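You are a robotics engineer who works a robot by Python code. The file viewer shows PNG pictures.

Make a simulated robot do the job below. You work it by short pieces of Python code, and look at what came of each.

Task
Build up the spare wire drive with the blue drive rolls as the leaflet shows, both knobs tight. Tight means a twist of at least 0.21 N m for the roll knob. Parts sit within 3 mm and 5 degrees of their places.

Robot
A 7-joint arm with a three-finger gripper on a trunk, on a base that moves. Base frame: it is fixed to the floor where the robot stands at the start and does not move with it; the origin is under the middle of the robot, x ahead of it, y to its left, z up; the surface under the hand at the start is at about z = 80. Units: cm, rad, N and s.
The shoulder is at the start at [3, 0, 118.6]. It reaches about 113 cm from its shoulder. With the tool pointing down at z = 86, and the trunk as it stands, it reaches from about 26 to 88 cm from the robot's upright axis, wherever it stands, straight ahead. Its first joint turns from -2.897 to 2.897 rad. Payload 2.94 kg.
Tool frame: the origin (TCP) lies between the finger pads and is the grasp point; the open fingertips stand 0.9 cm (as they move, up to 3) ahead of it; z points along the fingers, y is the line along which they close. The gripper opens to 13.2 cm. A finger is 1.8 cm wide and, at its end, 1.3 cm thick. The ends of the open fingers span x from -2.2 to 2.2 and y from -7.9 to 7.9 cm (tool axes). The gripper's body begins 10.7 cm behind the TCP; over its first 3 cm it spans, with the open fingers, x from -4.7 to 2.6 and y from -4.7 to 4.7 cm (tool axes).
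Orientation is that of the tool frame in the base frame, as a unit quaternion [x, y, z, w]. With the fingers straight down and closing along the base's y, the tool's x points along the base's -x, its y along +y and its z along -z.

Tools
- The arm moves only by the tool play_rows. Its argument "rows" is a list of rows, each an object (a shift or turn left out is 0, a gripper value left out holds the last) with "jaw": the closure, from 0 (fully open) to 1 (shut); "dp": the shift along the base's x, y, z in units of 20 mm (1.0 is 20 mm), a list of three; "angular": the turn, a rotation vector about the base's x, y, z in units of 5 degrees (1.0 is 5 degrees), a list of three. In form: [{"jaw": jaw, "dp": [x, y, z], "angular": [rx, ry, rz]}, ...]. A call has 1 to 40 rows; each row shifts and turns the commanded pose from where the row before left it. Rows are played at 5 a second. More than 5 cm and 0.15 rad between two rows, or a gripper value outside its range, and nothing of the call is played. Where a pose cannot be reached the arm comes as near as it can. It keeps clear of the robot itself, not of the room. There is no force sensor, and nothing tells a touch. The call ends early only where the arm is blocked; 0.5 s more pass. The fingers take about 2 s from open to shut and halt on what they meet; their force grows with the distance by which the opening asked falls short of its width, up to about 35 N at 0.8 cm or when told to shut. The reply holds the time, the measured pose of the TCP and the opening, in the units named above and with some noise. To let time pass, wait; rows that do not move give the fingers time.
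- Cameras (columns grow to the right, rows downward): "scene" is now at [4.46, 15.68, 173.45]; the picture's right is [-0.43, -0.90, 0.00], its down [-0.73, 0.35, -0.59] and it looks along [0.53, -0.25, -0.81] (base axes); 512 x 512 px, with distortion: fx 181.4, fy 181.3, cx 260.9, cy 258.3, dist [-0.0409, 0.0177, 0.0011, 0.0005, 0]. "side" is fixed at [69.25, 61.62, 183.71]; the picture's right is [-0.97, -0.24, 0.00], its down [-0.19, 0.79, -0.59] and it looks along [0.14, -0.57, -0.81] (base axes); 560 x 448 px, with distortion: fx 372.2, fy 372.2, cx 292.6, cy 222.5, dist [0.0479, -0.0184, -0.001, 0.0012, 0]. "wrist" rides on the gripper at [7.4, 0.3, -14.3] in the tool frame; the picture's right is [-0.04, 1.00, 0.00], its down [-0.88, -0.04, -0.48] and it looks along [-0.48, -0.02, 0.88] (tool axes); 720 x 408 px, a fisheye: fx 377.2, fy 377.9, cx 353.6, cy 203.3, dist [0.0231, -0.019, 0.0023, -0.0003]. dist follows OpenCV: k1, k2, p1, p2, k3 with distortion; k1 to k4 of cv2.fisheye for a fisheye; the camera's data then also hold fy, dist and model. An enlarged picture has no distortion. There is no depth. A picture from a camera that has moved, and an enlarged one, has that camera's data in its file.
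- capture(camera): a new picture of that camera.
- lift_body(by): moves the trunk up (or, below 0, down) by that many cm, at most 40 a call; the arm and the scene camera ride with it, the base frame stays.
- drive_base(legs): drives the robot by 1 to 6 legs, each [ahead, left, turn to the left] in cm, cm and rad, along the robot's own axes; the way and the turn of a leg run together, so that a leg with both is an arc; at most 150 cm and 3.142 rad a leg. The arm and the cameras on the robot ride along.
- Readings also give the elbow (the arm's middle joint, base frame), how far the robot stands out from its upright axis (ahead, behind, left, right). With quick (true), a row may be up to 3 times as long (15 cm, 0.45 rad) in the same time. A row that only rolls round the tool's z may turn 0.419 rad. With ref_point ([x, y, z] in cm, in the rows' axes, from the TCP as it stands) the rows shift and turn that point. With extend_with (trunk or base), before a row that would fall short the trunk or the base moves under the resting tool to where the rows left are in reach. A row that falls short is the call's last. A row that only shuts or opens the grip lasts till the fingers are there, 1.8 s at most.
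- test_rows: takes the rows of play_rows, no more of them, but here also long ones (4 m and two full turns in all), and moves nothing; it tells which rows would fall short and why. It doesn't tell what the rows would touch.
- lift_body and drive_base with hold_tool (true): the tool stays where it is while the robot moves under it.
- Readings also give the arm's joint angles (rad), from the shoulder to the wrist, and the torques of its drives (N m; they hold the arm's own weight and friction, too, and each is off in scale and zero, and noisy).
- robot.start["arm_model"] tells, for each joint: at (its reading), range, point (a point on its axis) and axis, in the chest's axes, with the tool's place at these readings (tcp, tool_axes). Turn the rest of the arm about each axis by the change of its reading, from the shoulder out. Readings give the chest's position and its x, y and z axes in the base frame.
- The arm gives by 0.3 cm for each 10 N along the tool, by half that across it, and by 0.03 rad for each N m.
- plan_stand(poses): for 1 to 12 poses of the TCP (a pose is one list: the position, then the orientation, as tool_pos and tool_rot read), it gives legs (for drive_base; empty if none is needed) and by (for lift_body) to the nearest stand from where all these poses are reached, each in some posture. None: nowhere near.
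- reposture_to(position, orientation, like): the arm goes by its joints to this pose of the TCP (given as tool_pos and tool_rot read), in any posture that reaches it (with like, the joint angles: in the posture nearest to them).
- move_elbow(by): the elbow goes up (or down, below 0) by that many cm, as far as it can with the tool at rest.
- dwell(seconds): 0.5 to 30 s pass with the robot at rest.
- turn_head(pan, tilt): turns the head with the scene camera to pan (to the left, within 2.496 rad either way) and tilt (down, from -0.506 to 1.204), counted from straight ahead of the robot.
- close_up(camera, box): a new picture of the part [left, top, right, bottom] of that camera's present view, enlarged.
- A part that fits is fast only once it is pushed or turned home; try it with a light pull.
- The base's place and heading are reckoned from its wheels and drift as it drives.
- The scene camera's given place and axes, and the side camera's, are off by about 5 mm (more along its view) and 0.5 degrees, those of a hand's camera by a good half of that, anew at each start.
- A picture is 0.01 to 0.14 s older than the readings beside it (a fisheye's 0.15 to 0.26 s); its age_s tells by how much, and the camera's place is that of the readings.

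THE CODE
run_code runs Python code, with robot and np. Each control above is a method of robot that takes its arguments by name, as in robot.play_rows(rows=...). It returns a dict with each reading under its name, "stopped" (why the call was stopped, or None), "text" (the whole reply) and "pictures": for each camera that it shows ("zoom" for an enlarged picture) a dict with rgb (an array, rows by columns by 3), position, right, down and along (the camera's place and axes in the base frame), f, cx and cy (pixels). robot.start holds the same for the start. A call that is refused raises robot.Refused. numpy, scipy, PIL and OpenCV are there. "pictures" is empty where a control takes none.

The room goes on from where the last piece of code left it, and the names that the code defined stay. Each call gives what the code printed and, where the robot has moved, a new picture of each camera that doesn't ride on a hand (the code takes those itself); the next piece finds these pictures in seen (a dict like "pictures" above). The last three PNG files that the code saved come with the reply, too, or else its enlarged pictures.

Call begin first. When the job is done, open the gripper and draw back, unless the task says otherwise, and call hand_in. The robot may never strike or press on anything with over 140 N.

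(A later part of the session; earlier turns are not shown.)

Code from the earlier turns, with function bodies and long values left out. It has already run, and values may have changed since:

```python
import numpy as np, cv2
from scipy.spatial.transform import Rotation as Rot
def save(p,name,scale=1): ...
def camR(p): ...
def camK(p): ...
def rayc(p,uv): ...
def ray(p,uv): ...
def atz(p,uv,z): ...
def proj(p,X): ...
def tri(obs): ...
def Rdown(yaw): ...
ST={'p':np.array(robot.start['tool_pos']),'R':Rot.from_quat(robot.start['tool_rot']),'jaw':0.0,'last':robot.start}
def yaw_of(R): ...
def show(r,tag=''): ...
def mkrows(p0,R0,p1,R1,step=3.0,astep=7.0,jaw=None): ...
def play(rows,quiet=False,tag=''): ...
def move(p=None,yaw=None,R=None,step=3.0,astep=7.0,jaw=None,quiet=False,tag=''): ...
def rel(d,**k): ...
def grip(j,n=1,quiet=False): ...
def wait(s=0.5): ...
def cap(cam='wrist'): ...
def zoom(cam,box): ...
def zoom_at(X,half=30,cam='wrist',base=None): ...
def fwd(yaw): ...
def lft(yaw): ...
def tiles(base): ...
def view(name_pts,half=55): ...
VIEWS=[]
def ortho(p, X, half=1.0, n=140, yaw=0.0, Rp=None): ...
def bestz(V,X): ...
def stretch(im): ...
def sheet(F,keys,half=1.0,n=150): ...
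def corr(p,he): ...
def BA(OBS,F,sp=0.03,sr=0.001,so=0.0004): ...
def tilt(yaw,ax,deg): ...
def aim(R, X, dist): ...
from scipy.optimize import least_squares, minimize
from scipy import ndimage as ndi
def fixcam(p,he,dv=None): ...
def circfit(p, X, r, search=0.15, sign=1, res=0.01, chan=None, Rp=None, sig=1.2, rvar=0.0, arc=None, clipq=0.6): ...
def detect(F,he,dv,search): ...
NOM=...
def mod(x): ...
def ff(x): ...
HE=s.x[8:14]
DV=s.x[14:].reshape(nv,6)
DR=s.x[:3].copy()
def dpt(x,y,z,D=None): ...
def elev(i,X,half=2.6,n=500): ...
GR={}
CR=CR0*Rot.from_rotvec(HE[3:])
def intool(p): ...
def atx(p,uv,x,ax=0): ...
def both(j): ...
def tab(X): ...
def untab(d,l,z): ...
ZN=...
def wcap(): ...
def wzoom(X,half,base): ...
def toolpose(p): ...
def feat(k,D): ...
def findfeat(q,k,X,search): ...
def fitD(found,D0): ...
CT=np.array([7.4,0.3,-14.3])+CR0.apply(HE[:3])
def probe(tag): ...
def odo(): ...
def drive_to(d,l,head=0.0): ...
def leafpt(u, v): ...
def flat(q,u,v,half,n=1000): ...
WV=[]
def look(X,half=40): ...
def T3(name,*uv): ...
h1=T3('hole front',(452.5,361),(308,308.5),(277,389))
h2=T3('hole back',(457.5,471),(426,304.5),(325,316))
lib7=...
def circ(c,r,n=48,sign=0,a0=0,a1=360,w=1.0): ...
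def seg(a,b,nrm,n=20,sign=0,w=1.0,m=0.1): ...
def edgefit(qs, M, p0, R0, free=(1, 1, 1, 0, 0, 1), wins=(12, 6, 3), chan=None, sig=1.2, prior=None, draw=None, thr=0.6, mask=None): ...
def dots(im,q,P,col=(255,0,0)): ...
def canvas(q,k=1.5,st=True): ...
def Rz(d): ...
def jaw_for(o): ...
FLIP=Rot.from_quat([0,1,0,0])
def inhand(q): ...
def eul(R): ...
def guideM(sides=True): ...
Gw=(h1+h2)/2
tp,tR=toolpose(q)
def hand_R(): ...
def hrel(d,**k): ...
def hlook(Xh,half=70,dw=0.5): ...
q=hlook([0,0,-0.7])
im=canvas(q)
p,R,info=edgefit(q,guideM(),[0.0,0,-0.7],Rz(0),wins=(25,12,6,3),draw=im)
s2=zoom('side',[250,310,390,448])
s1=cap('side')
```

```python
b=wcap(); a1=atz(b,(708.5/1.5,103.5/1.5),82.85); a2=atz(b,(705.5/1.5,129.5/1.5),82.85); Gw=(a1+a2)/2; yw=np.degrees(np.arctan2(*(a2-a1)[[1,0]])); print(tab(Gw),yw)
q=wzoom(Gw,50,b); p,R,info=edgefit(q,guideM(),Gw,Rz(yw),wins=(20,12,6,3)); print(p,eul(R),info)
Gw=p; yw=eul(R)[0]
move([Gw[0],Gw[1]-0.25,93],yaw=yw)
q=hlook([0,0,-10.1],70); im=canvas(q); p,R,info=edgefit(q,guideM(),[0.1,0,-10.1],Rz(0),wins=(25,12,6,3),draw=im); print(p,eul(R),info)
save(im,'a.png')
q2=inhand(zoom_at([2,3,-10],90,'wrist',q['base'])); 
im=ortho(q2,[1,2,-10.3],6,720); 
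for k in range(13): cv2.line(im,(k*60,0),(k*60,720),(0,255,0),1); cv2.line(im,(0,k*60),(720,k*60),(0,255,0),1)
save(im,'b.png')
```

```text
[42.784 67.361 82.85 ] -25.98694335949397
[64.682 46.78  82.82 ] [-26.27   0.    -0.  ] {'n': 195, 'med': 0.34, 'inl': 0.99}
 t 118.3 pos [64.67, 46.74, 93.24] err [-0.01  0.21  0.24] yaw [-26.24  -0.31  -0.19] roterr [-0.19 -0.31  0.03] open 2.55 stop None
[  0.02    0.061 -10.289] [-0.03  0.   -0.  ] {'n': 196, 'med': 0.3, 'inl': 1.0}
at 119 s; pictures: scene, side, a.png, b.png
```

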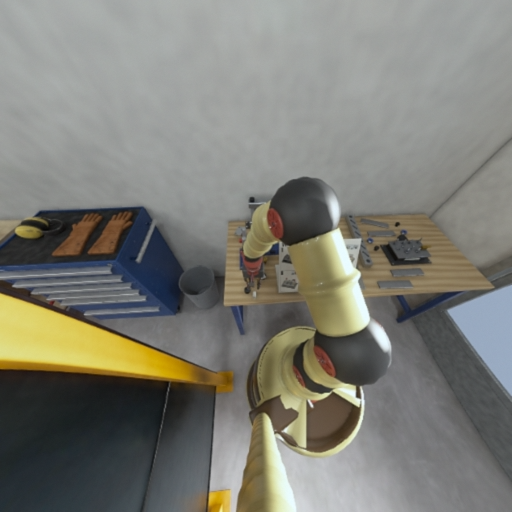

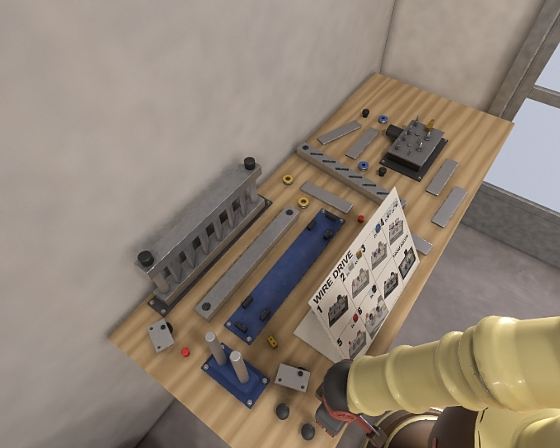

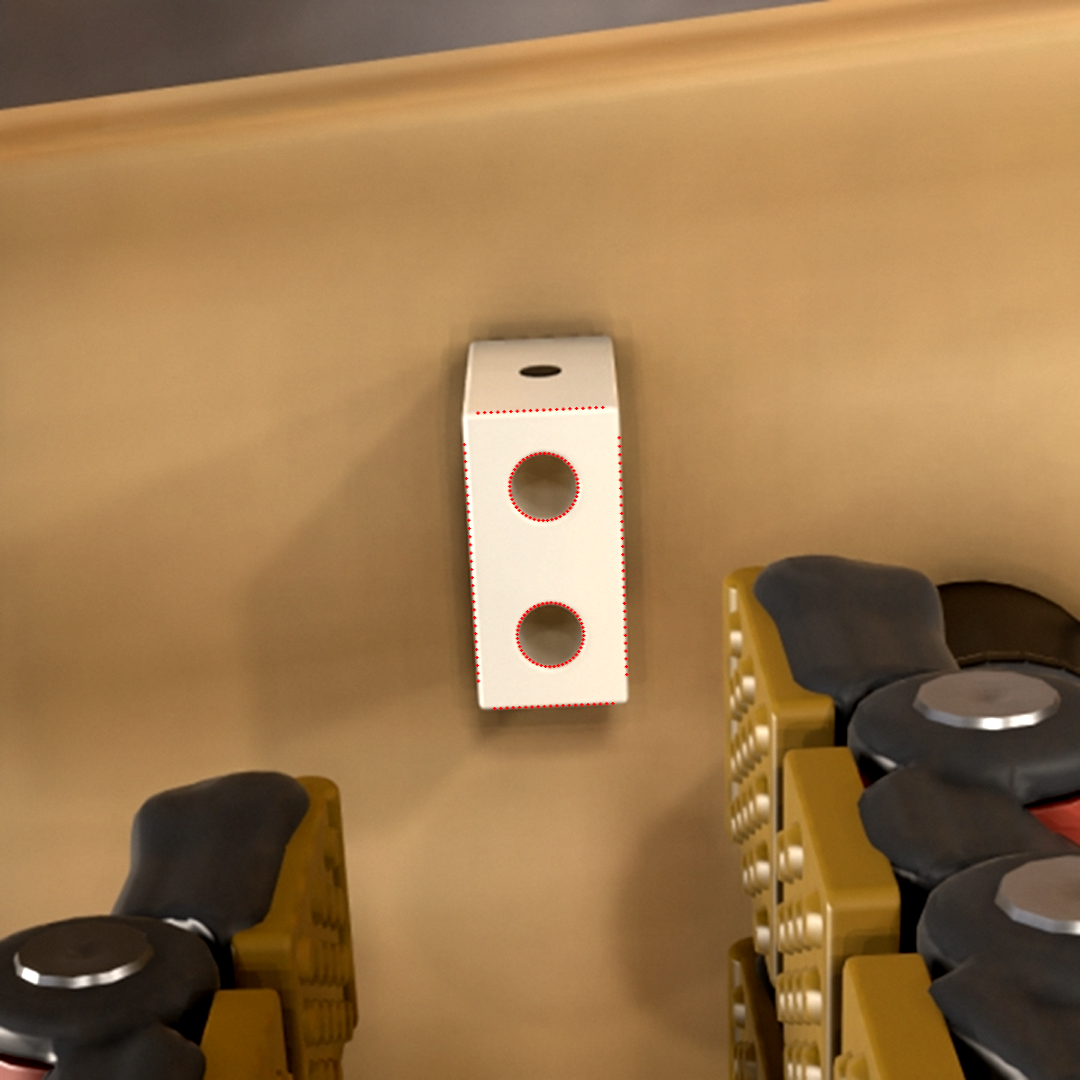

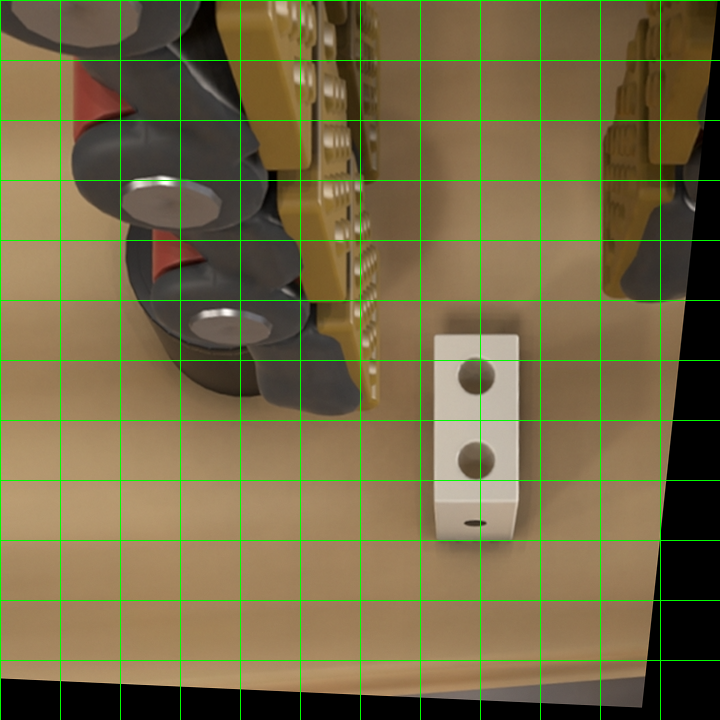

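```python
Xk=tri([(b,(766/1.5,172/1.5)),(s2,(482/2,779/2))]); print(Xk, hand_R().inv().apply(Xk[0]-Gw))
rel([0,0,6],quiet=True)
move(yaw=60,quiet=True); move(yaw=yw+180)
rel([0,0,-6],quiet=True)
def checked(info,n=60,inl=0.8):
    assert info['n']>=n and info['inl']>=inl, info
q=hlook([0,0,-10.2],70); im=canvas(q); p,R,info=edgefit(q,guideM(),[0.0,0,-10.2],Rz(0),wins=(40,20,12,6,3),draw=im); print(p,eul(R),info)
save(im,'a.png'); save(q['base'],'b.png',1.5)
```

```text
(array([68.616, 48.73 , 83.652]), array([0.137, 0.137])) [2.664 3.49  0.832]
 t 125.8 pos [64.58, 46.57, 99.04] err [-0.1   0.04  0.04] yaw [153.76   0.03  -0.11] roterr [-0.11  0.03  0.03] open 2.55 stop None
[ -0.159  -0.034 -10.491] [ 0.18  0.   -0.  ] {'n': 196, 'med': 0.36, 'inl': 1.0}
at 127 s; pictures: scene, side, a.png, b.png
```

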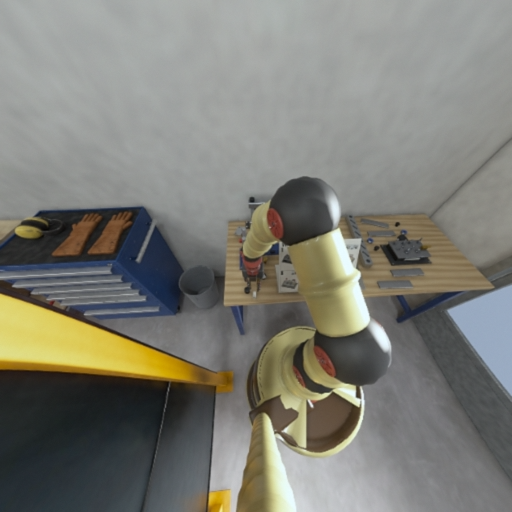

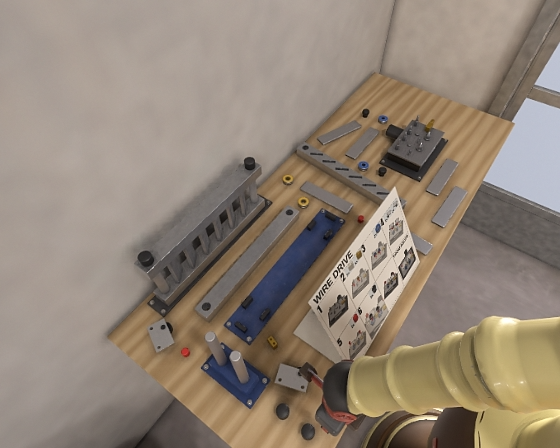

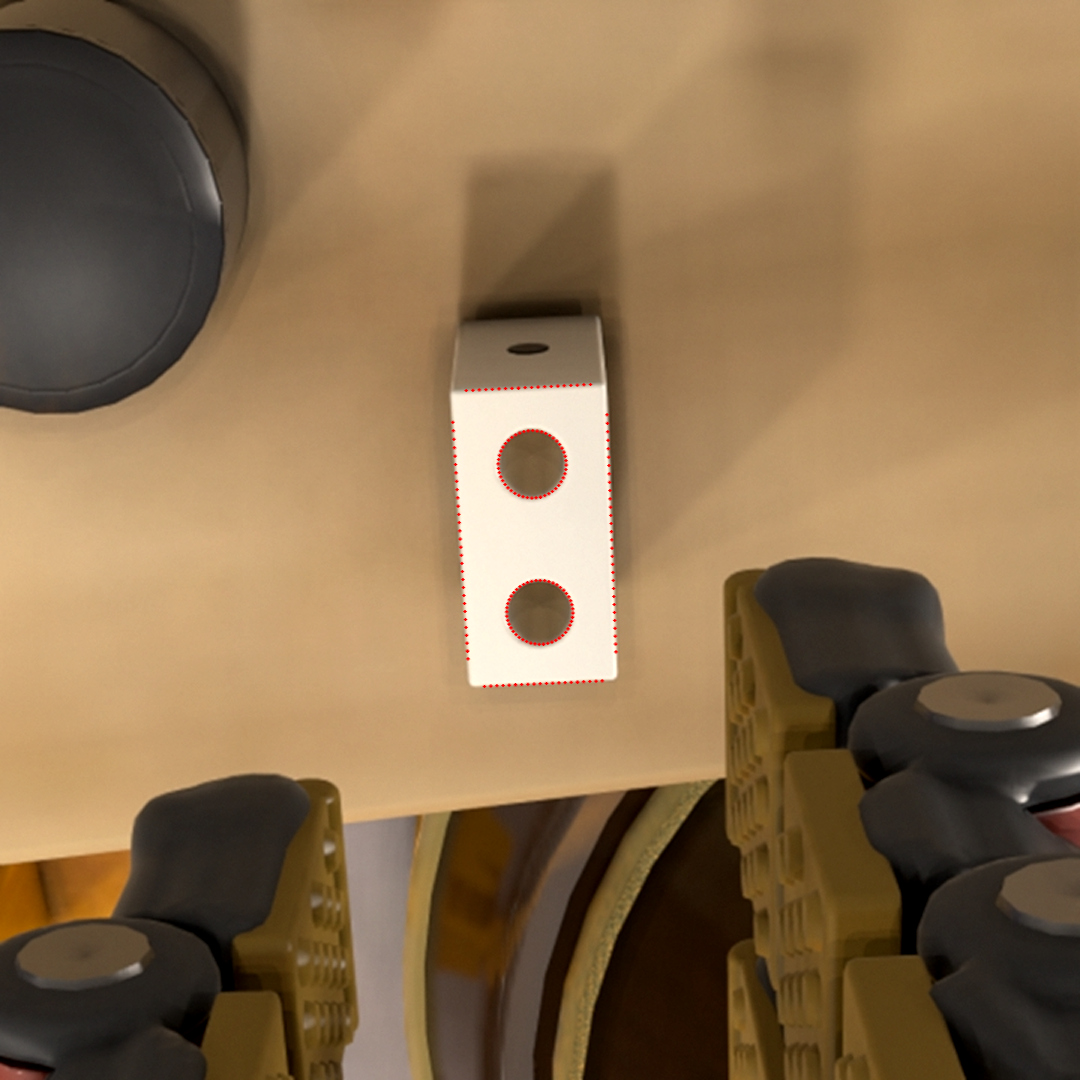

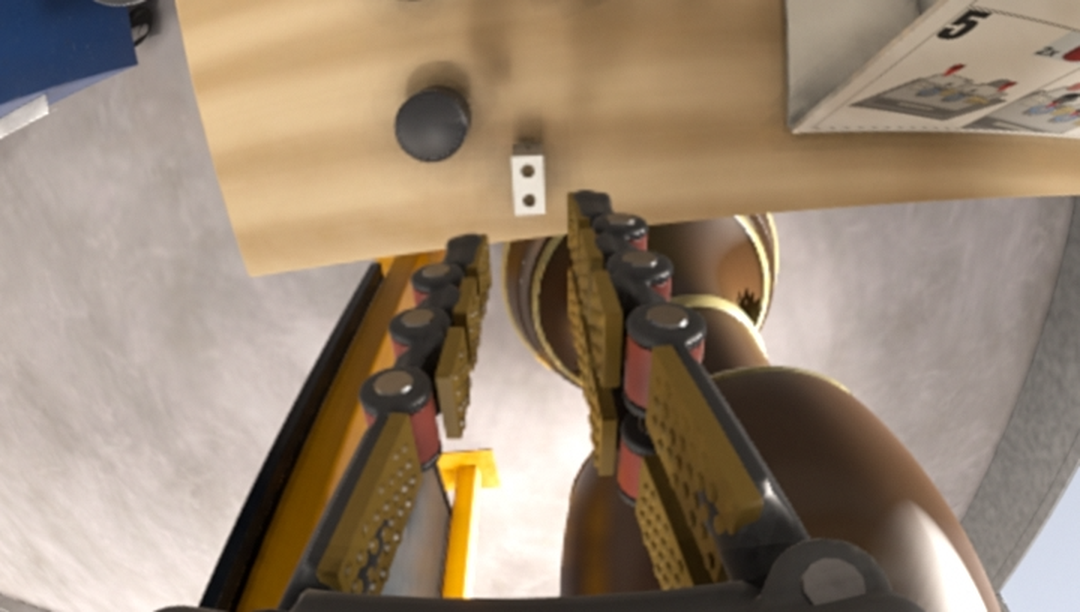

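```python
hrel([-0.05,-0.03,-6.2],step=1.5)
q=hlook([0,0,-4.2]); im=canvas(q); p,R,info=edgefit(q,guideM(),[-0.05,0,-4.2],Rz(0),wins=(25,12,6,3),draw=im); print(p,eul(R),info); checked(info)
print('cap',atz(q,(0,360),p[2]+0.3)); save(q['base'],'b.png',1.5)
hrel([p[0]+0.05,p[1],p[2]+0.75],step=1.0)
q=hlook([0,0,-0.7]); im=canvas(q); p,R,info=edgefit(q,guideM(),[-0.05,0,-0.75],Rz(0),wins=(25,12,6,3),draw=im); print(p,eul(R),info)
save(im,'a.png'); save(q['base'],'c.png',1.5)
```

```text
t 128.7 pos [64.56, 46.92, 86.8] err [-0.18  0.39  0.  ] yaw [153.65  -0.09  -0.14] roterr [-0.14 -0.09 -0.08] open 2.55 stop None
[-0.19  -0.092 -4.011] [ 0.17  0.   -0.  ] {'n': 196, 'med': 0.4, 'inl': 0.97}
cap [-0.477 -3.715 -3.711]
 t 130.5 pos [64.75, 46.93, 83.46] err [-0.16  0.37 -0.08] yaw [153.65  -0.09  -0.14] roterr [-0.14 -0.09 -0.08] open 2.55 stop None
[-0.043 -0.004 -0.733] [ 0.05  0.   -0.  ] {'n': 196, 'med': 0.42, 'inl': 0.72}
at 131 s; pictures: scene, side, b.png, a.png, c.png
```

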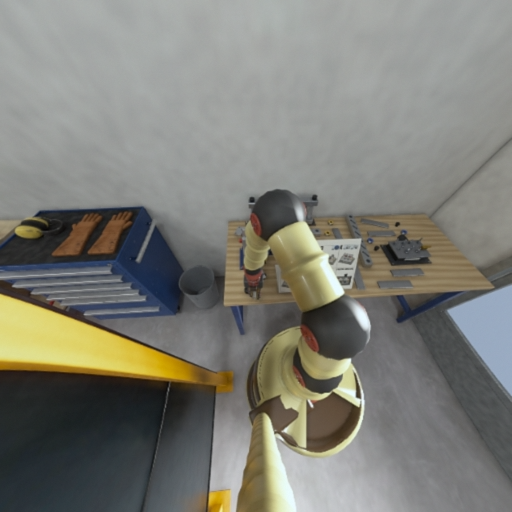

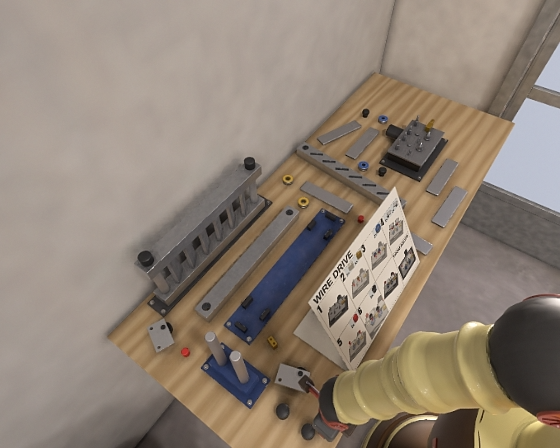

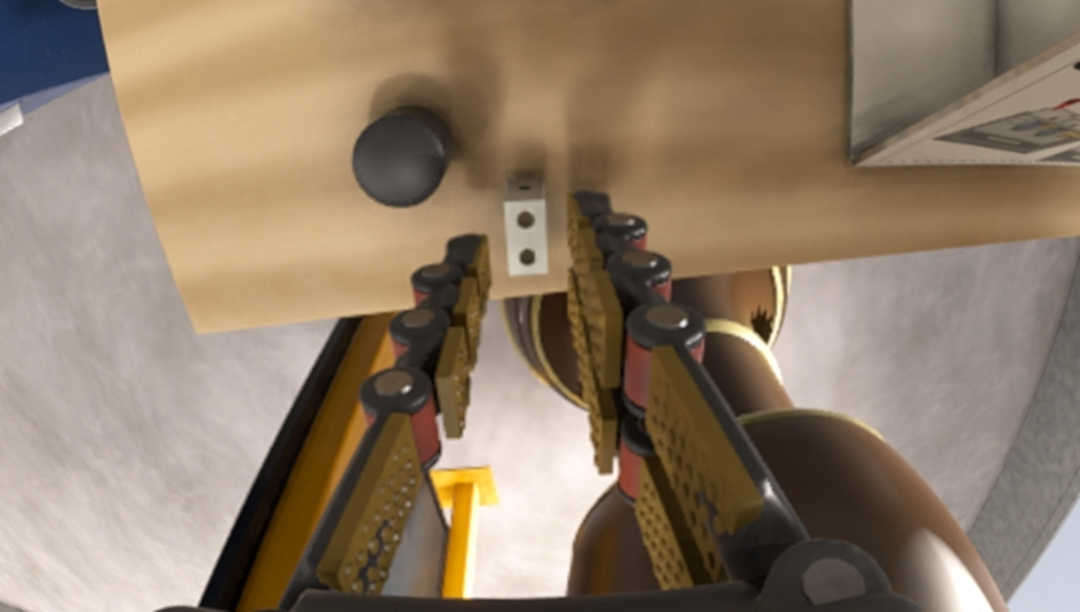

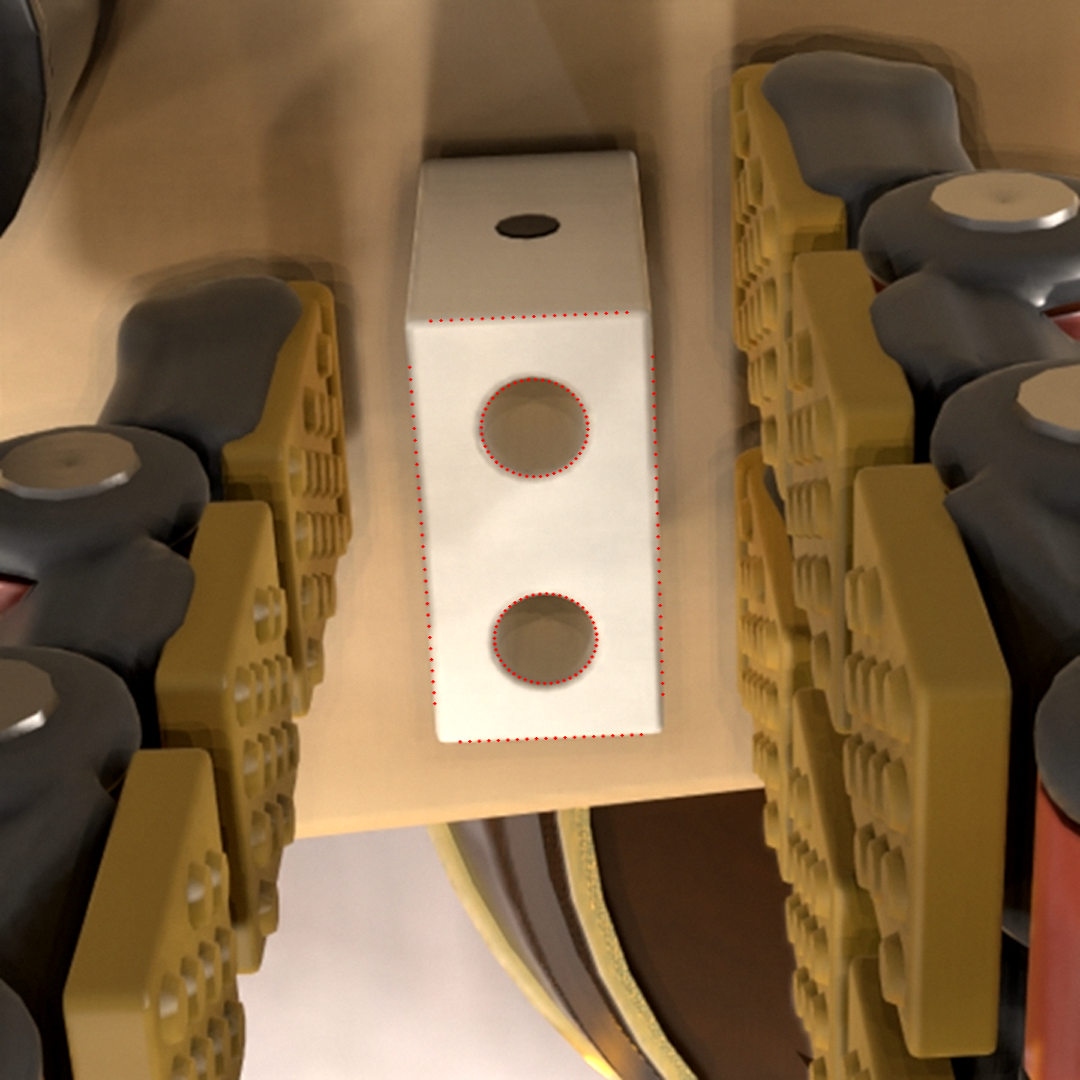

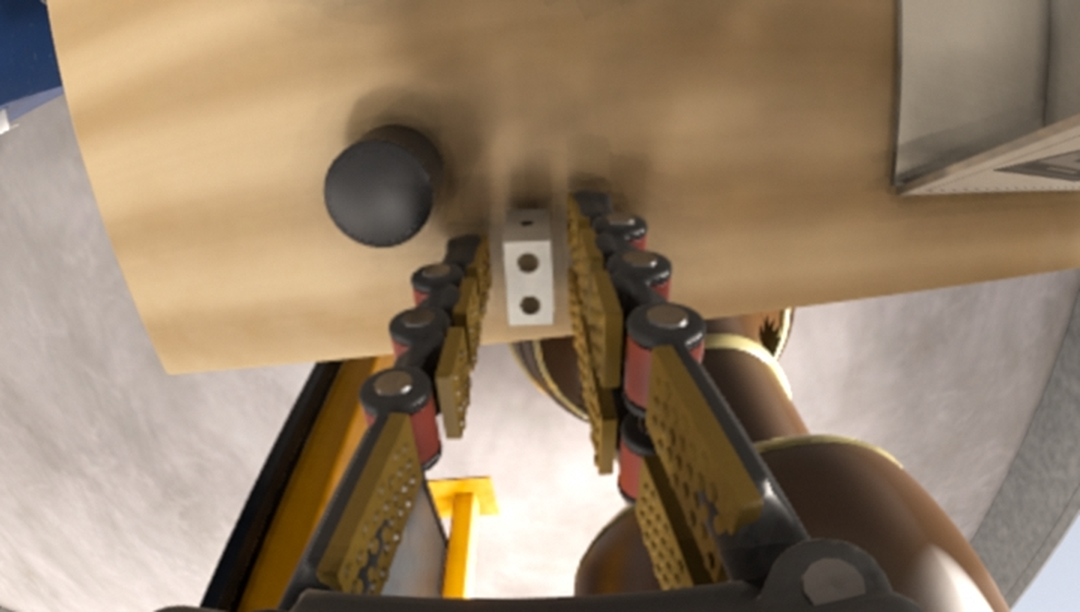

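```python
def guideM(sides=True,bottom=None):
    L,W=1.4,0.7
    M=[circ((0.7,0,0),0.32,sign=-1),circ((-0.7,0,0),0.32,sign=-1),seg((L,-W,0),(L,W,0),(1,0,0)),seg((-L,-W,0),(-L,W,0),(-1,0,0))]
    if sides: M+=[seg((-L,W,0),(L,W,0),(0,1,0),30),seg((-L,-W,0),(L,-W,0),(0,-1,0),30)]
    if bottom: M+=[seg((-L,-W,-bottom),(-L,W,-bottom),(0,0,-1)),seg((-L,W,0),(-L,W,-bottom),(0,1,0)),seg((-L,-W,0),(-L,-W,-bottom),(0,-1,0))]
    return np.vstack(M)
p,R,info=edgefit(q,guideM(),p,R,wins=(6,3)); print(p,eul(R),info)
print('bottom',atx(q,(528/1.5,155/1.5),p[0]-1.4)-p)
Hg=p[2]-atx(q,(528/1.5,155/1.5),p[0]-1.4)[2]
grip(jaw_for(0.85)); r=wait(0.5); print(r['opening'])
q=hlook([0,0,-0.7]); im=canvas(q); p,R,info=edgefit(q,guideM(bottom=Hg),p,R,free=(1,)*6,wins=(12,6,3),draw=im); print(p,eul(R),info)
save(im,'a.png')
hrel([0,0,4],step=1)
q=hlook([0,0,-0.7]); im=canvas(q); p,R,info=edgefit(q,guideM(bottom=Hg),p,R,free=(1,)*6,wins=(12,6,3),draw=im); print(p,eul(R),info)
save(im,'b.png')
```

```text
[-0.039 -0.006 -0.742] [-0.04  0.   -0.  ] {'n': 196, 'med': 0.75, 'inl': 0.77}
bottom [-1.4   -0.009 -2.769]
grip t 132.2 pos [64.74, 46.94, 83.46] err [-0.17  0.38 -0.08] yaw [154.12   0.05  -0.22] roterr [-0.22  0.05  0.39] open 1.42 stop None
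1.42
[-0.089 -0.024 -0.64 ] [-0.4  -0.12 -0.2 ] {'n': 250, 'med': 0.55, 'inl': 0.81}
 t 134.5 pos [64.67, 46.79, 87.61] err [-0.24  0.23  0.07] yaw [154.12   0.16  -0.2 ] roterr [-0.2   0.16  0.39] open 1.42 stop None
[-0.06  -0.024 -0.706] [-0.32  0.05  0.41] {'n': 250, 'med': 0.63, 'inl': 0.83}
at 135 s; pictures: scene, side, a.png, b.png
```

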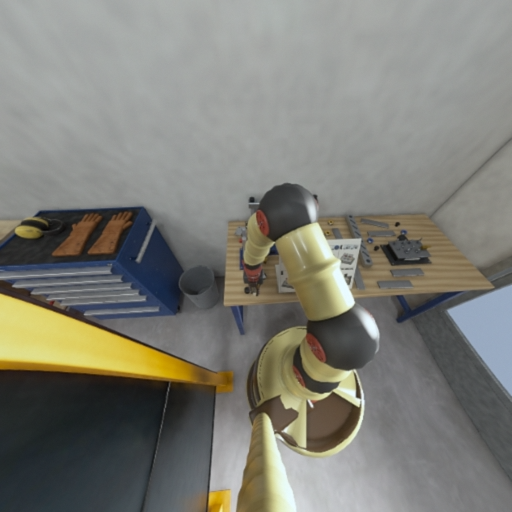

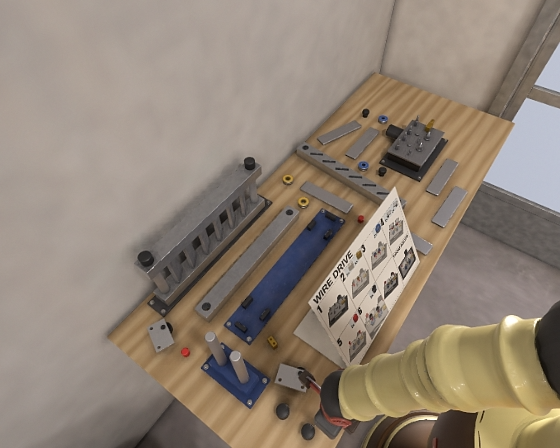

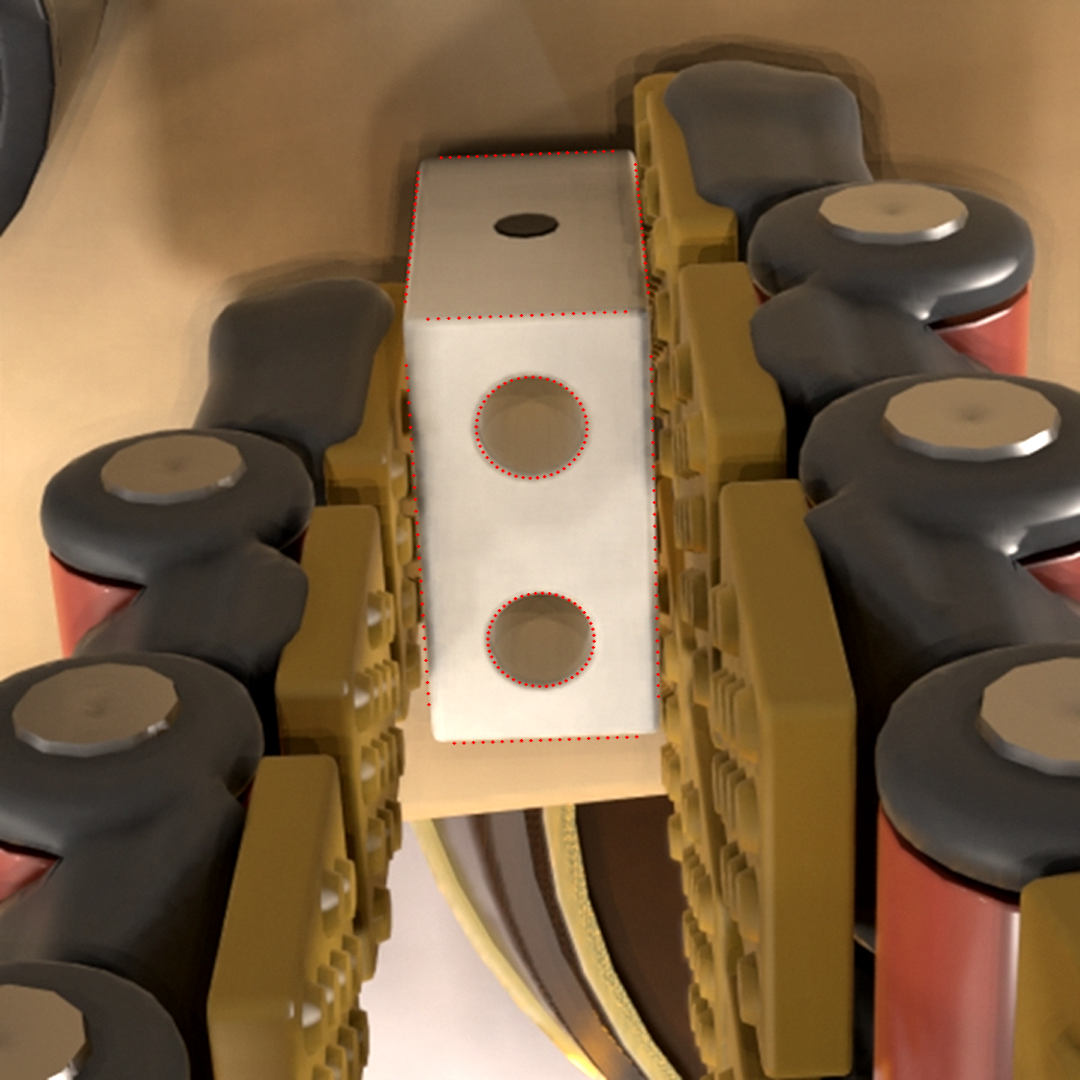

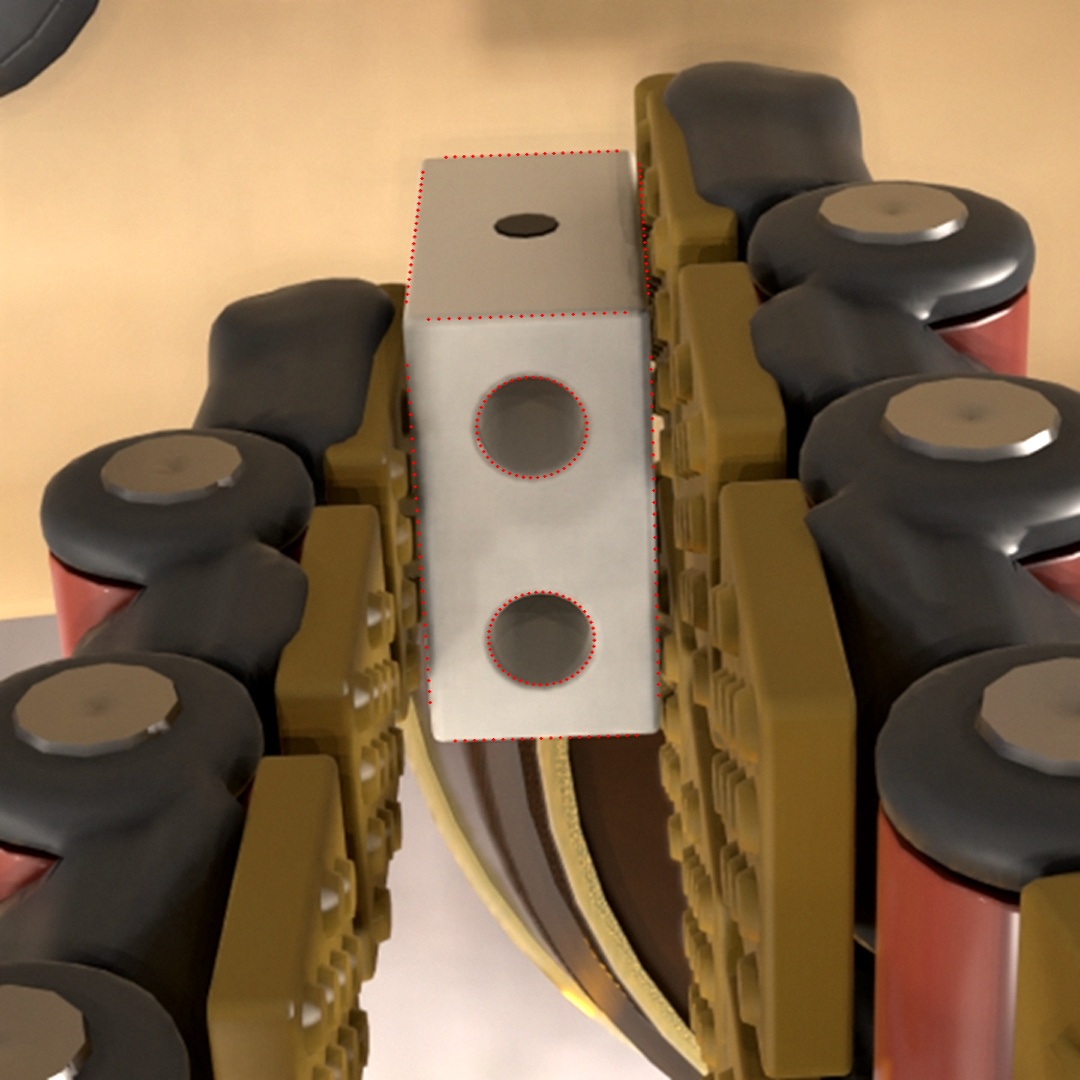

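```python
GH=np.array([-0.045,-0.02,-0.73]); GHyaw=-0.2
rel([0,0,28],quiet=True)
move(untab(43,55,118),yaw=68.4)
drive_to(1,-12)
def camsFor(X,idx=range(12)):
    out=[]
    for i in idx:
        p=bestz(VIEWS[i],X)
        if p is not None: out.append(fixcam(p,HE,DV[i]))
    return out
DR0=DR.copy()
for name,(x,y,z0),rs in [('flL',(-2.04,3.6,86.25),(1.17,1.2,1.23)),('flR',(-2.04,-3.6,86.25),(1.17,1.2,1.23)),('colLi',(4.9,2.2,88),(0.67,0.7,0.73)),('colL',(4.9,8.2,88),(0.67,0.7)),('colR',(4.9,-8.2,88),(0.67,0.7)),('padL',(2.04,3.6,86.29),(0.77,0.8,0.83))]:
    X=dpt(x,y,z0,DR0)
    for rr in rs:
        p,R,info=edgefit(camsFor(X),circ((0,0,0),rr,sign=1),X,Rz(0),free=(1,1,1,0,0,0),wins=(8,4,3)); print(name,rr,Rz(-DR0[2]).apply(p-[DR0[0],DR0[1],0]),info)
# hex orientation
def hexM(af,z=0,sign=0,n=10):
    r=af/2/np.cos(np.pi/6); P=[np.array([r*np.cos(a),r*np.sin(a),z]) for a in np.radians(np.arange(7)*60)]
    return np.vstack([seg(P[i],P[i+1],(P[i]+P[i+1]-[0,0,2*z])/af,n,sign,m=0.2) for i in range(6)])
ims=[]
for y in (3.6,-3.6):
    X=dpt(-2.04,y,87.5,DR0); row=[]
    for i in (7,4,2,5):
        q=camsFor(X,[i])[0]; row.append(stretch(ortho(q,X,1.4,280,DR0[2])))
    ims.append(np.hstack(row))
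save(np.vstack(ims),'a.png')
```

```text
t 140.6 pos [60.13, 35.52, 117.93] err [-0.16  0.32 -0.07] yaw [68.81  0.19 -0.13] roterr [-0.13  0.19  0.41] open 1.42 stop None
drive t 144.6 pos [36.04, -23.3, 118.1] err [-0.28  0.4   0.1 ] yaw [68.65 -0.03  0.16] roterr [ 0.16 -0.03  0.37] open 1.42 stop None
base [ -4.15  -12.37    0.002] [  0.718 -13.028   0.   ] [46.0, 29.7, 27.3, 27.2]
flL 1.17 [-2.045  3.606 86.252] {'n': 470, 'med': 1.23, 'inl': 0.54}
flL 1.2 [-2.035  3.595 86.3  ] {'n': 500, 'med': 0.47, 'inl': 0.88}
flL 1.23 [-2.062  3.626 86.333] {'n': 356, 'med': 1.29, 'inl': 0.57}
flR 1.17 [-2.047 -3.603 86.232] {'n': 481, 'med': 1.22, 'inl': 0.55}
flR 1.2 [-2.047 -3.604 86.302] {'n': 517, 'med': 0.49, 'inl': 0.89}
flR 1.23 [-2.025 -3.643 86.274] {'n': 430, 'med': 1.14, 'inl': 0.58}
colLi 0.67 [ 4.904  2.199 87.924] {'n': 416, 'med': 1.17, 'inl': 0.59}
colLi 0.7 [ 4.904  2.192 87.991] {'n': 434, 'med': 0.44, 'inl': 0.87}
colLi 0.73 [ 4.942  2.181 87.991] {'n': 357, 'med': 0.89, 'inl': 0.63}
colL 0.67 [ 4.913  8.206 87.925] {'n': 388, 'med': 1.15, 'inl': 0.62}
colL 0.7 [ 4.905  8.192 87.998] {'n': 396, 'med': 0.48, 'inl': 0.88}
colR 0.67 [ 4.891 -8.212 87.923] {'n': 369, 'med': 0.95, 'inl': 0.66}
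colR 0.7 [ 4.892 -8.203 87.99 ] {'n': 377, 'med': 0.61, 'inl': 0.88}
padL 0.77 [ 2.045  3.582 86.34 ] {'n': 515, 'med': 1.5, 'inl': 0.5}
padL 0.8 [ 2.043  3.593 86.284] {'n': 576, 'med': 0.29, 'inl': 0.98}
padL 0.83 [ 2.083  3.578 86.261] {'n': 460, 'med': 1.13, 'inl': 0.6}
at 145 s; pictures: scene, side, a.png
```

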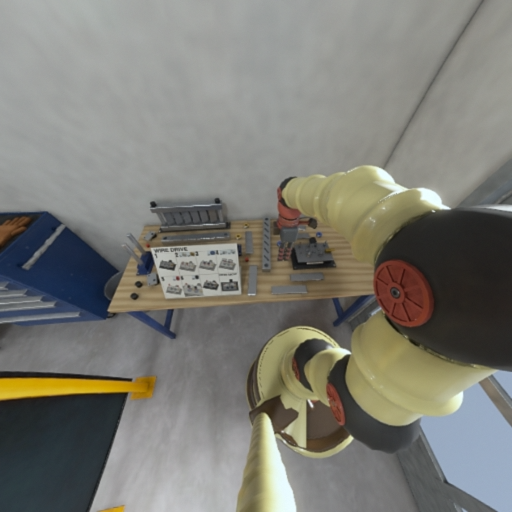

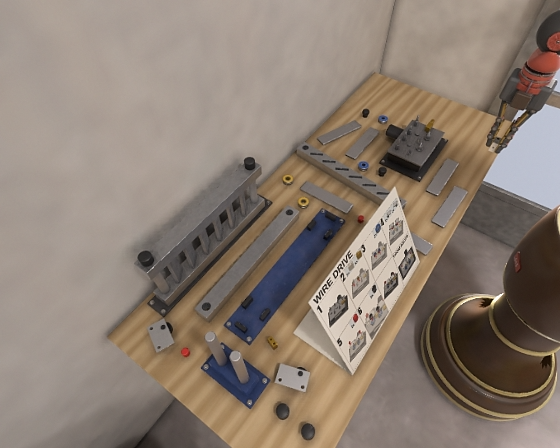

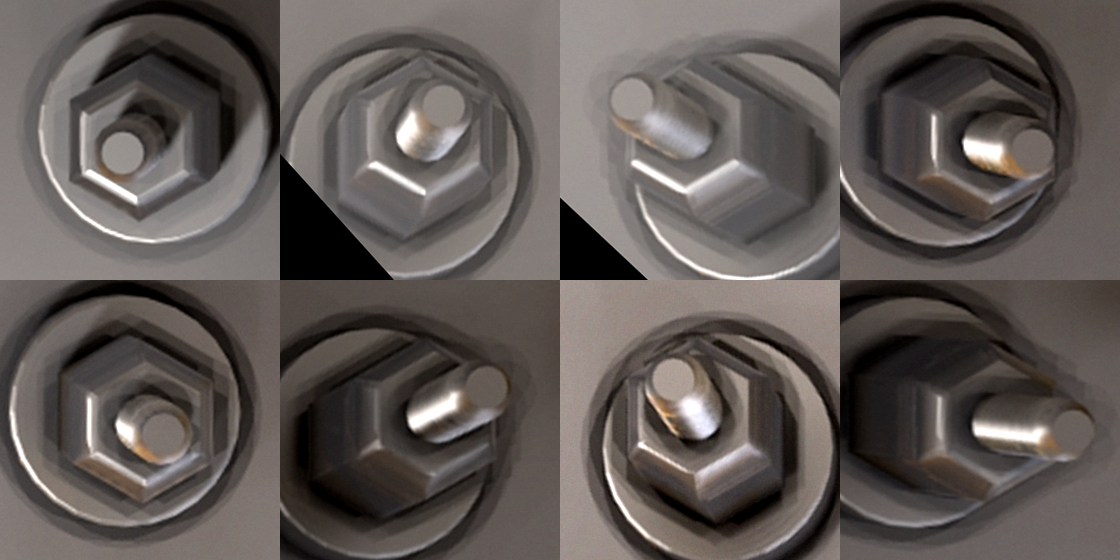

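```python
lib8 = r'''
Z0=85.7
def driveM(keys):
    M=[]
    for k in keys:
        if k.startswith('pad'): M.append(circ((*NOM[k],86.29-Z0),0.8,48,1))
        elif k.startswith('fl'): M.append(circ((*NOM['sh'+k[2:]],86.3-Z0),1.2,60,1))
        elif k.startswith('col'): M.append(circ((*NOM['p'+k[3:]],88.0-Z0),0.7,40,1))
        elif k.startswith('tip'): M.append(circ((*NOM[k],87.08-Z0),0.16,12,1))
        elif k.startswith('sh'): M.append(circ((*NOM[k],89.05-Z0),0.2,16,0))
        else: M.append(circ((*NOM[k],ZN[k]-Z0),0.265,16,0))
    return np.vstack(M)
def gold_mask(q,P):
    uv=np.clip(np.round(proj(q,P)).astype(int),0,q['rgb'].shape[0]-1)
    if 'gm' not in q:
        c=q['rgb'].astype(float); m=((c[...,0]-c[...,2])/(c.sum(2)+20)>0.2); q['gm']=ndi.binary_dilation(m,iterations=6)
    return ~q['gm'][uv[:,1],uv[:,0]]
DP={'p':np.array([DR0[0],DR0[1],Z0]),'R':Rz(DR0[2])}
def dw(x,y,z): return DP['p']+DP['R'].apply([x,y,z-Z0])
def dyaw(): return eul(DP['R'])[0]
def coarse(q,M,p0,R0,rng=1.5,st=0.05):
    g=q['rgb'].astype(float).mean(2); gx=ndi.gaussian_filter(g,2,order=(0,1)); gy=ndi.gaussian_filter(g,2,order=(1,0))
    P=p0+R0.apply(M[:,:3]); uv=proj(q,P); o=proj(q,P+0.01*R0.apply(M[:,6:9]))-uv; o/=np.linalg.norm(o,axis=1,keepdims=True)
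    best=(-1e9,)
    for a in np.arange(-rng,rng+1e-6,st):
        bs=np.arange(-rng,rng+1e-6,st); PP=P[None]+np.c_[np.full(len(bs),a),bs,0*bs][:,None]
        u=proj(q,PP.reshape(-1,3)).reshape(len(bs),-1,2)
        v=-(ndi.map_coordinates(gx,[u[...,1],u[...,0]],order=1)*o[:,0]+ndi.map_coordinates(gy,[u[...,1],u[...,0]],order=1)*o[:,1])
        v=np.where(M[:,9]==0,np.abs(v),v*M[:,9]); s=(np.sign(v)*np.sqrt(np.abs(v))).mean(1); i=s.argmax()
        if s[i]>best[0]: best=(s[i],a,bs[i])
    return p0+[best[1],best[2],0]
def tohand(q,p,R):
    tp,tR=toolpose(q); H=(tR*FLIP).inv(); return H.apply(p-tp),H*R
def locate(M,spots,half=75,rng=0.25,free=(1,1,1,0,0,1),dwell=0.5,name='a.png',wins=(8,5,3),mask=gold_mask):
    if dwell: wait(dwell)
    b=wcap(); qs=[wzoom(dw(*s),half,b) for s in spots]
    for q in qs:
        for k in ('position','right','down','along'): q[k]=b[k]
    ims=[canvas(q,1.5 if len(qs)==1 else 1) for q in qs]
    p0=coarse(qs[0],M,DP['p'],DP['R'],rng,0.04 if rng>0.5 else 0.02) if rng else DP['p']
    p,R,info=edgefit(qs,M,p0,DP['R'],free=free,wins=wins,draw=ims,mask=mask)
    if name: save(np.hstack(ims),name)
    ph,Rh=tohand(b,p,R)
    return dict(p=p,R=R,ph=ph,Rh=Rh,info=info,b=b,qs=qs)
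def tgt(L,x,y,z): return L['ph']+L['Rh'].apply([x,y,z-Z0])
def accept(L): DP['p']=L['p']; DP['R']=L['R']
'''
open('lib8.py','w').write(lib8); exec(lib8)
move(dw(0,8,110),yaw=68.4,quiet=True)
move(dw(0,8,97),yaw=68.4)
MW=driveM(['padL','flL','shL','tipB1','tipB2','colLi','padR','flR'])
L=locate(MW,[(0.5,1,86.3)],half=95,rng=1.5); print(L['p'],eul(L['R']),L['info'],tgt(L,0,8,87.08),eul(L['Rh']))
save(L['b'],'b.png',1.5)
```

```text
t 148.9 pos [51.6, -48.56, 96.95] err [-0.28  0.41 -0.05] yaw [68.65  0.03 -0.16] roterr [-0.16  0.03  0.25] open 1.42 stop None
[ 49.047 -56.405  85.68 ] [-21.48   0.    -0.  ] {'n': 175, 'med': 0.25, 'inl': 0.95} [-0.17  -0.519 -9.885] [-90.18   0.05  -0.07]
at 149 s; pictures: scene, side, a.png, b.png
```

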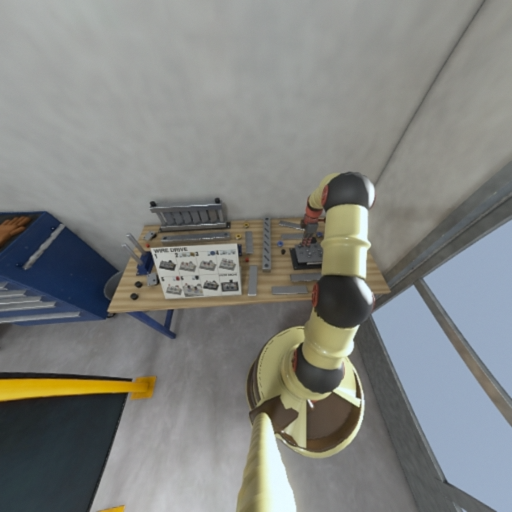

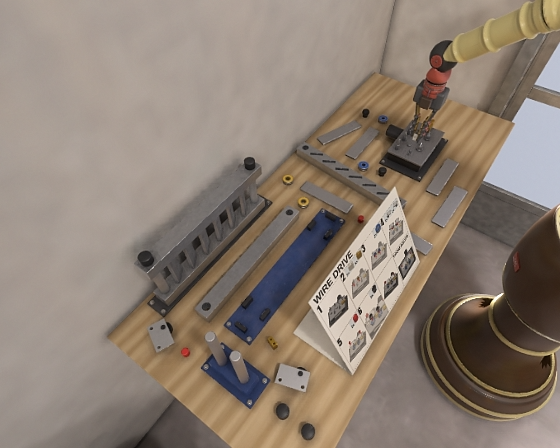

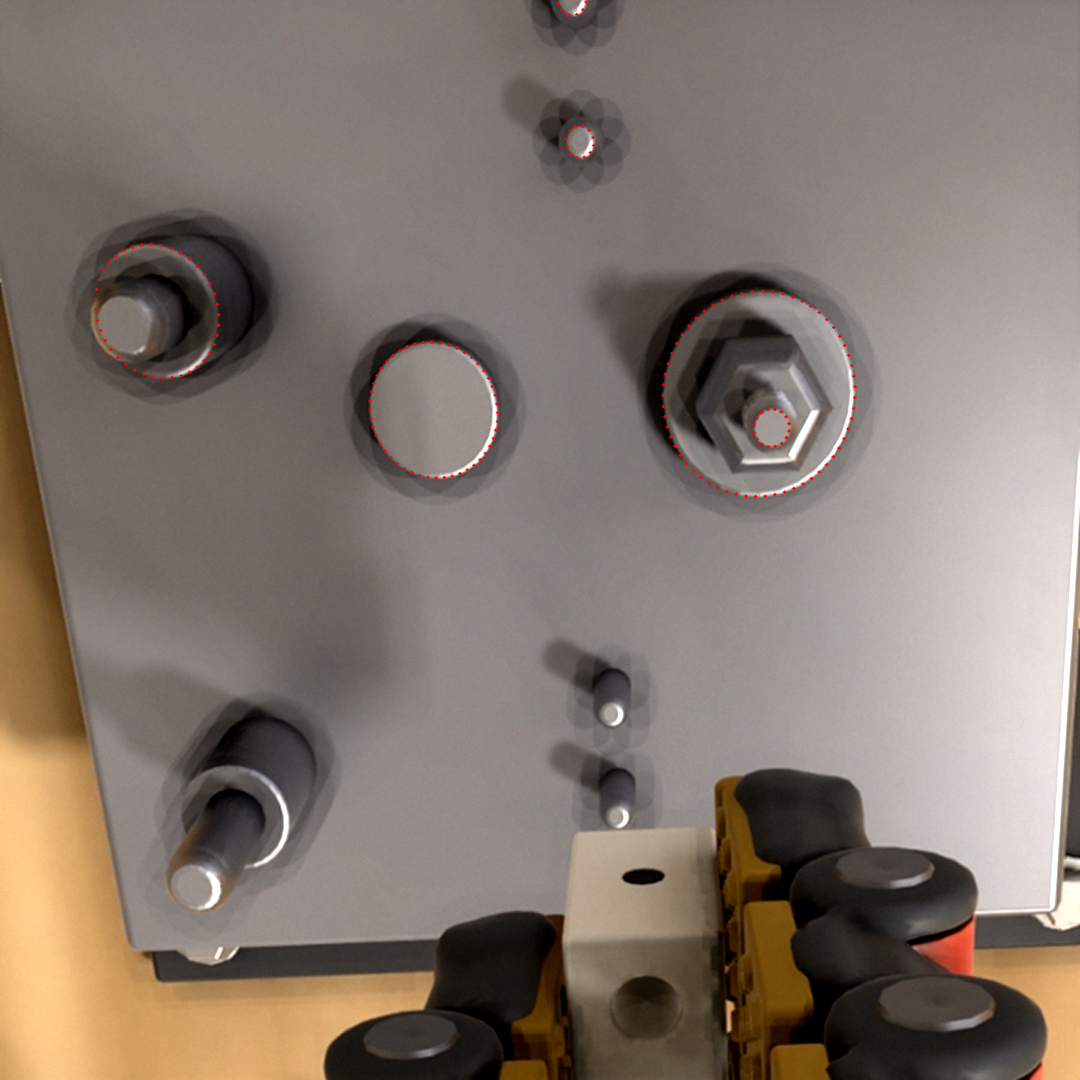

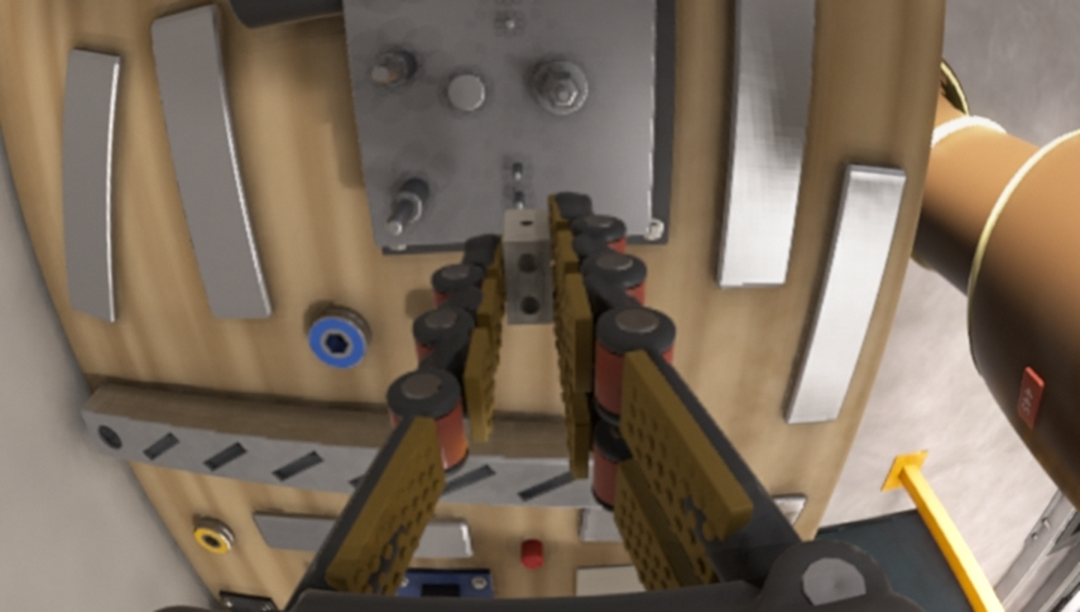

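```python
lib9 = r'''
AM=robot.start['arm_model']
def jac(r,tip=3.0):
    qj=np.array(r['joint angles'])-np.array(AM['at']); P=np.array(AM['point'],float); A=np.array(AM['axis'],float); A/=np.linalg.norm(A,axis=1,keepdims=True)
    t=np.array(AM['tcp'],float)+tip*np.array(AM['tool_axes'][2])
    for i in range(7):
        Ri=Rot.from_rotvec(A[i]*qj[i]); t=P[i]+Ri.apply(t-P[i])
        if i<6: P[i+1:]=P[i]+Ri.apply(P[i+1:]-P[i]); A[i+1:]=Ri.apply(A[i+1:])
    Cx=np.array(r['chest axes']).T
    return (np.cross(A,t-P)/100)@Cx.T, A@Cx.T
def torq(n=3):
    T=[]
    for i in range(n): r=wait(0.5); T.append(r['joint torques'])
    return np.mean(T,0)
def force(T,T0,r=None):
    # force on the tool from the room, in hand axes
    J,A=jac(ST['last'] if r is None else r); w=1/np.array([0.5,0.6,0.5,0.4,0.12,0.12,1e3])
    F=np.linalg.lstsq(J*w[:,None],-(np.array(T)-T0)*w,rcond=None)[0]
    return np.round(hand_R().inv().apply(F),1)
def align(L,txy,ph,dz=0.0,dyaw_=0.0,step=1.0,quiet=True):
    # shift the hand so that hand point ph comes over the drive point txy (x,y,z)
    t=tgt(L,*txy); up=L['Rh'].apply([0,0,1]); e=t-np.array(ph); h=-(e@up); e=e+h*up
    print('  off',np.round(e[:2],3),'height',round(h,3),'yaw',eul(L['Rh']),L['info'])
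    d=hand_R().apply([e[0],e[1],0]); d[2]=dz
    move(ST['p']+d,R=Rz(dyaw_)*ST['R'],step=step,quiet=quiet)
    return e,h
def offs(L,txy,ph):
    t=tgt(L,*txy); up=L['Rh'].apply([0,0,1]); e=t-np.array(ph); h=-(e@up); e=e+h*up
    return np.round(e[:2],3),round(float(h),3)
'''
open('lib9.py','w').write(lib9); exec(lib9)
accept(L)
GB=GH+[0,0,-2.72]
e,h=offs(L,(0,8,87.08),GB)
align(L,(0,8,87.08),GB,dz=-(h-2.0))
MW=driveM(['padL','flL','shL','tipB1','colLi','colL','pL'])
L=locate(MW,[(0.8,4.8,86.3)],half=110,rng=0.4); accept(L)
e,h=offs(L,(0,8,87.08),GB)
align(L,(0,8,87.08),GB,dz=-(h-0.4))
L=locate(MW,[(0.8,4.8,86.3)],half=120,rng=0.3); accept(L); print(offs(L,(0,8,87.08),GB),eul(L['Rh']),L['info'])
q=hlook([0,0,-0.7],dw=0); im=canvas(q); p,R,info=edgefit(q,guideM(bottom=Hg),GH,Rz(0),free=(1,)*6,wins=(12,6,3),draw=im); print(p,eul(R),info); save(im,'b.png')
save(zoom_at(dw(0,8,88),22,'side'),'c.png',1.5)
```

```text
off [-0.12 -0.49] height 6.436 yaw [-90.18   0.05  -0.07] {'n': 175, 'med': 0.25, 'inl': 0.95}
  off [-0.082 -0.167] height 2.107 yaw [-90.15   0.1   -0.04] {'n': 215, 'med': 0.31, 'inl': 0.89}
(array([-0.055,  0.067]), 0.456) [-90.17   0.03  -0.13] {'n': 212, 'med': 0.33, 'inl': 0.92}
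[-0.046 -0.023 -0.686] [-0.13  0.62 -0.03] {'n': 245, 'med': 0.73, 'inl': 0.67}
at 153 s; pictures: scene, side, a.png, b.png, c.png
```

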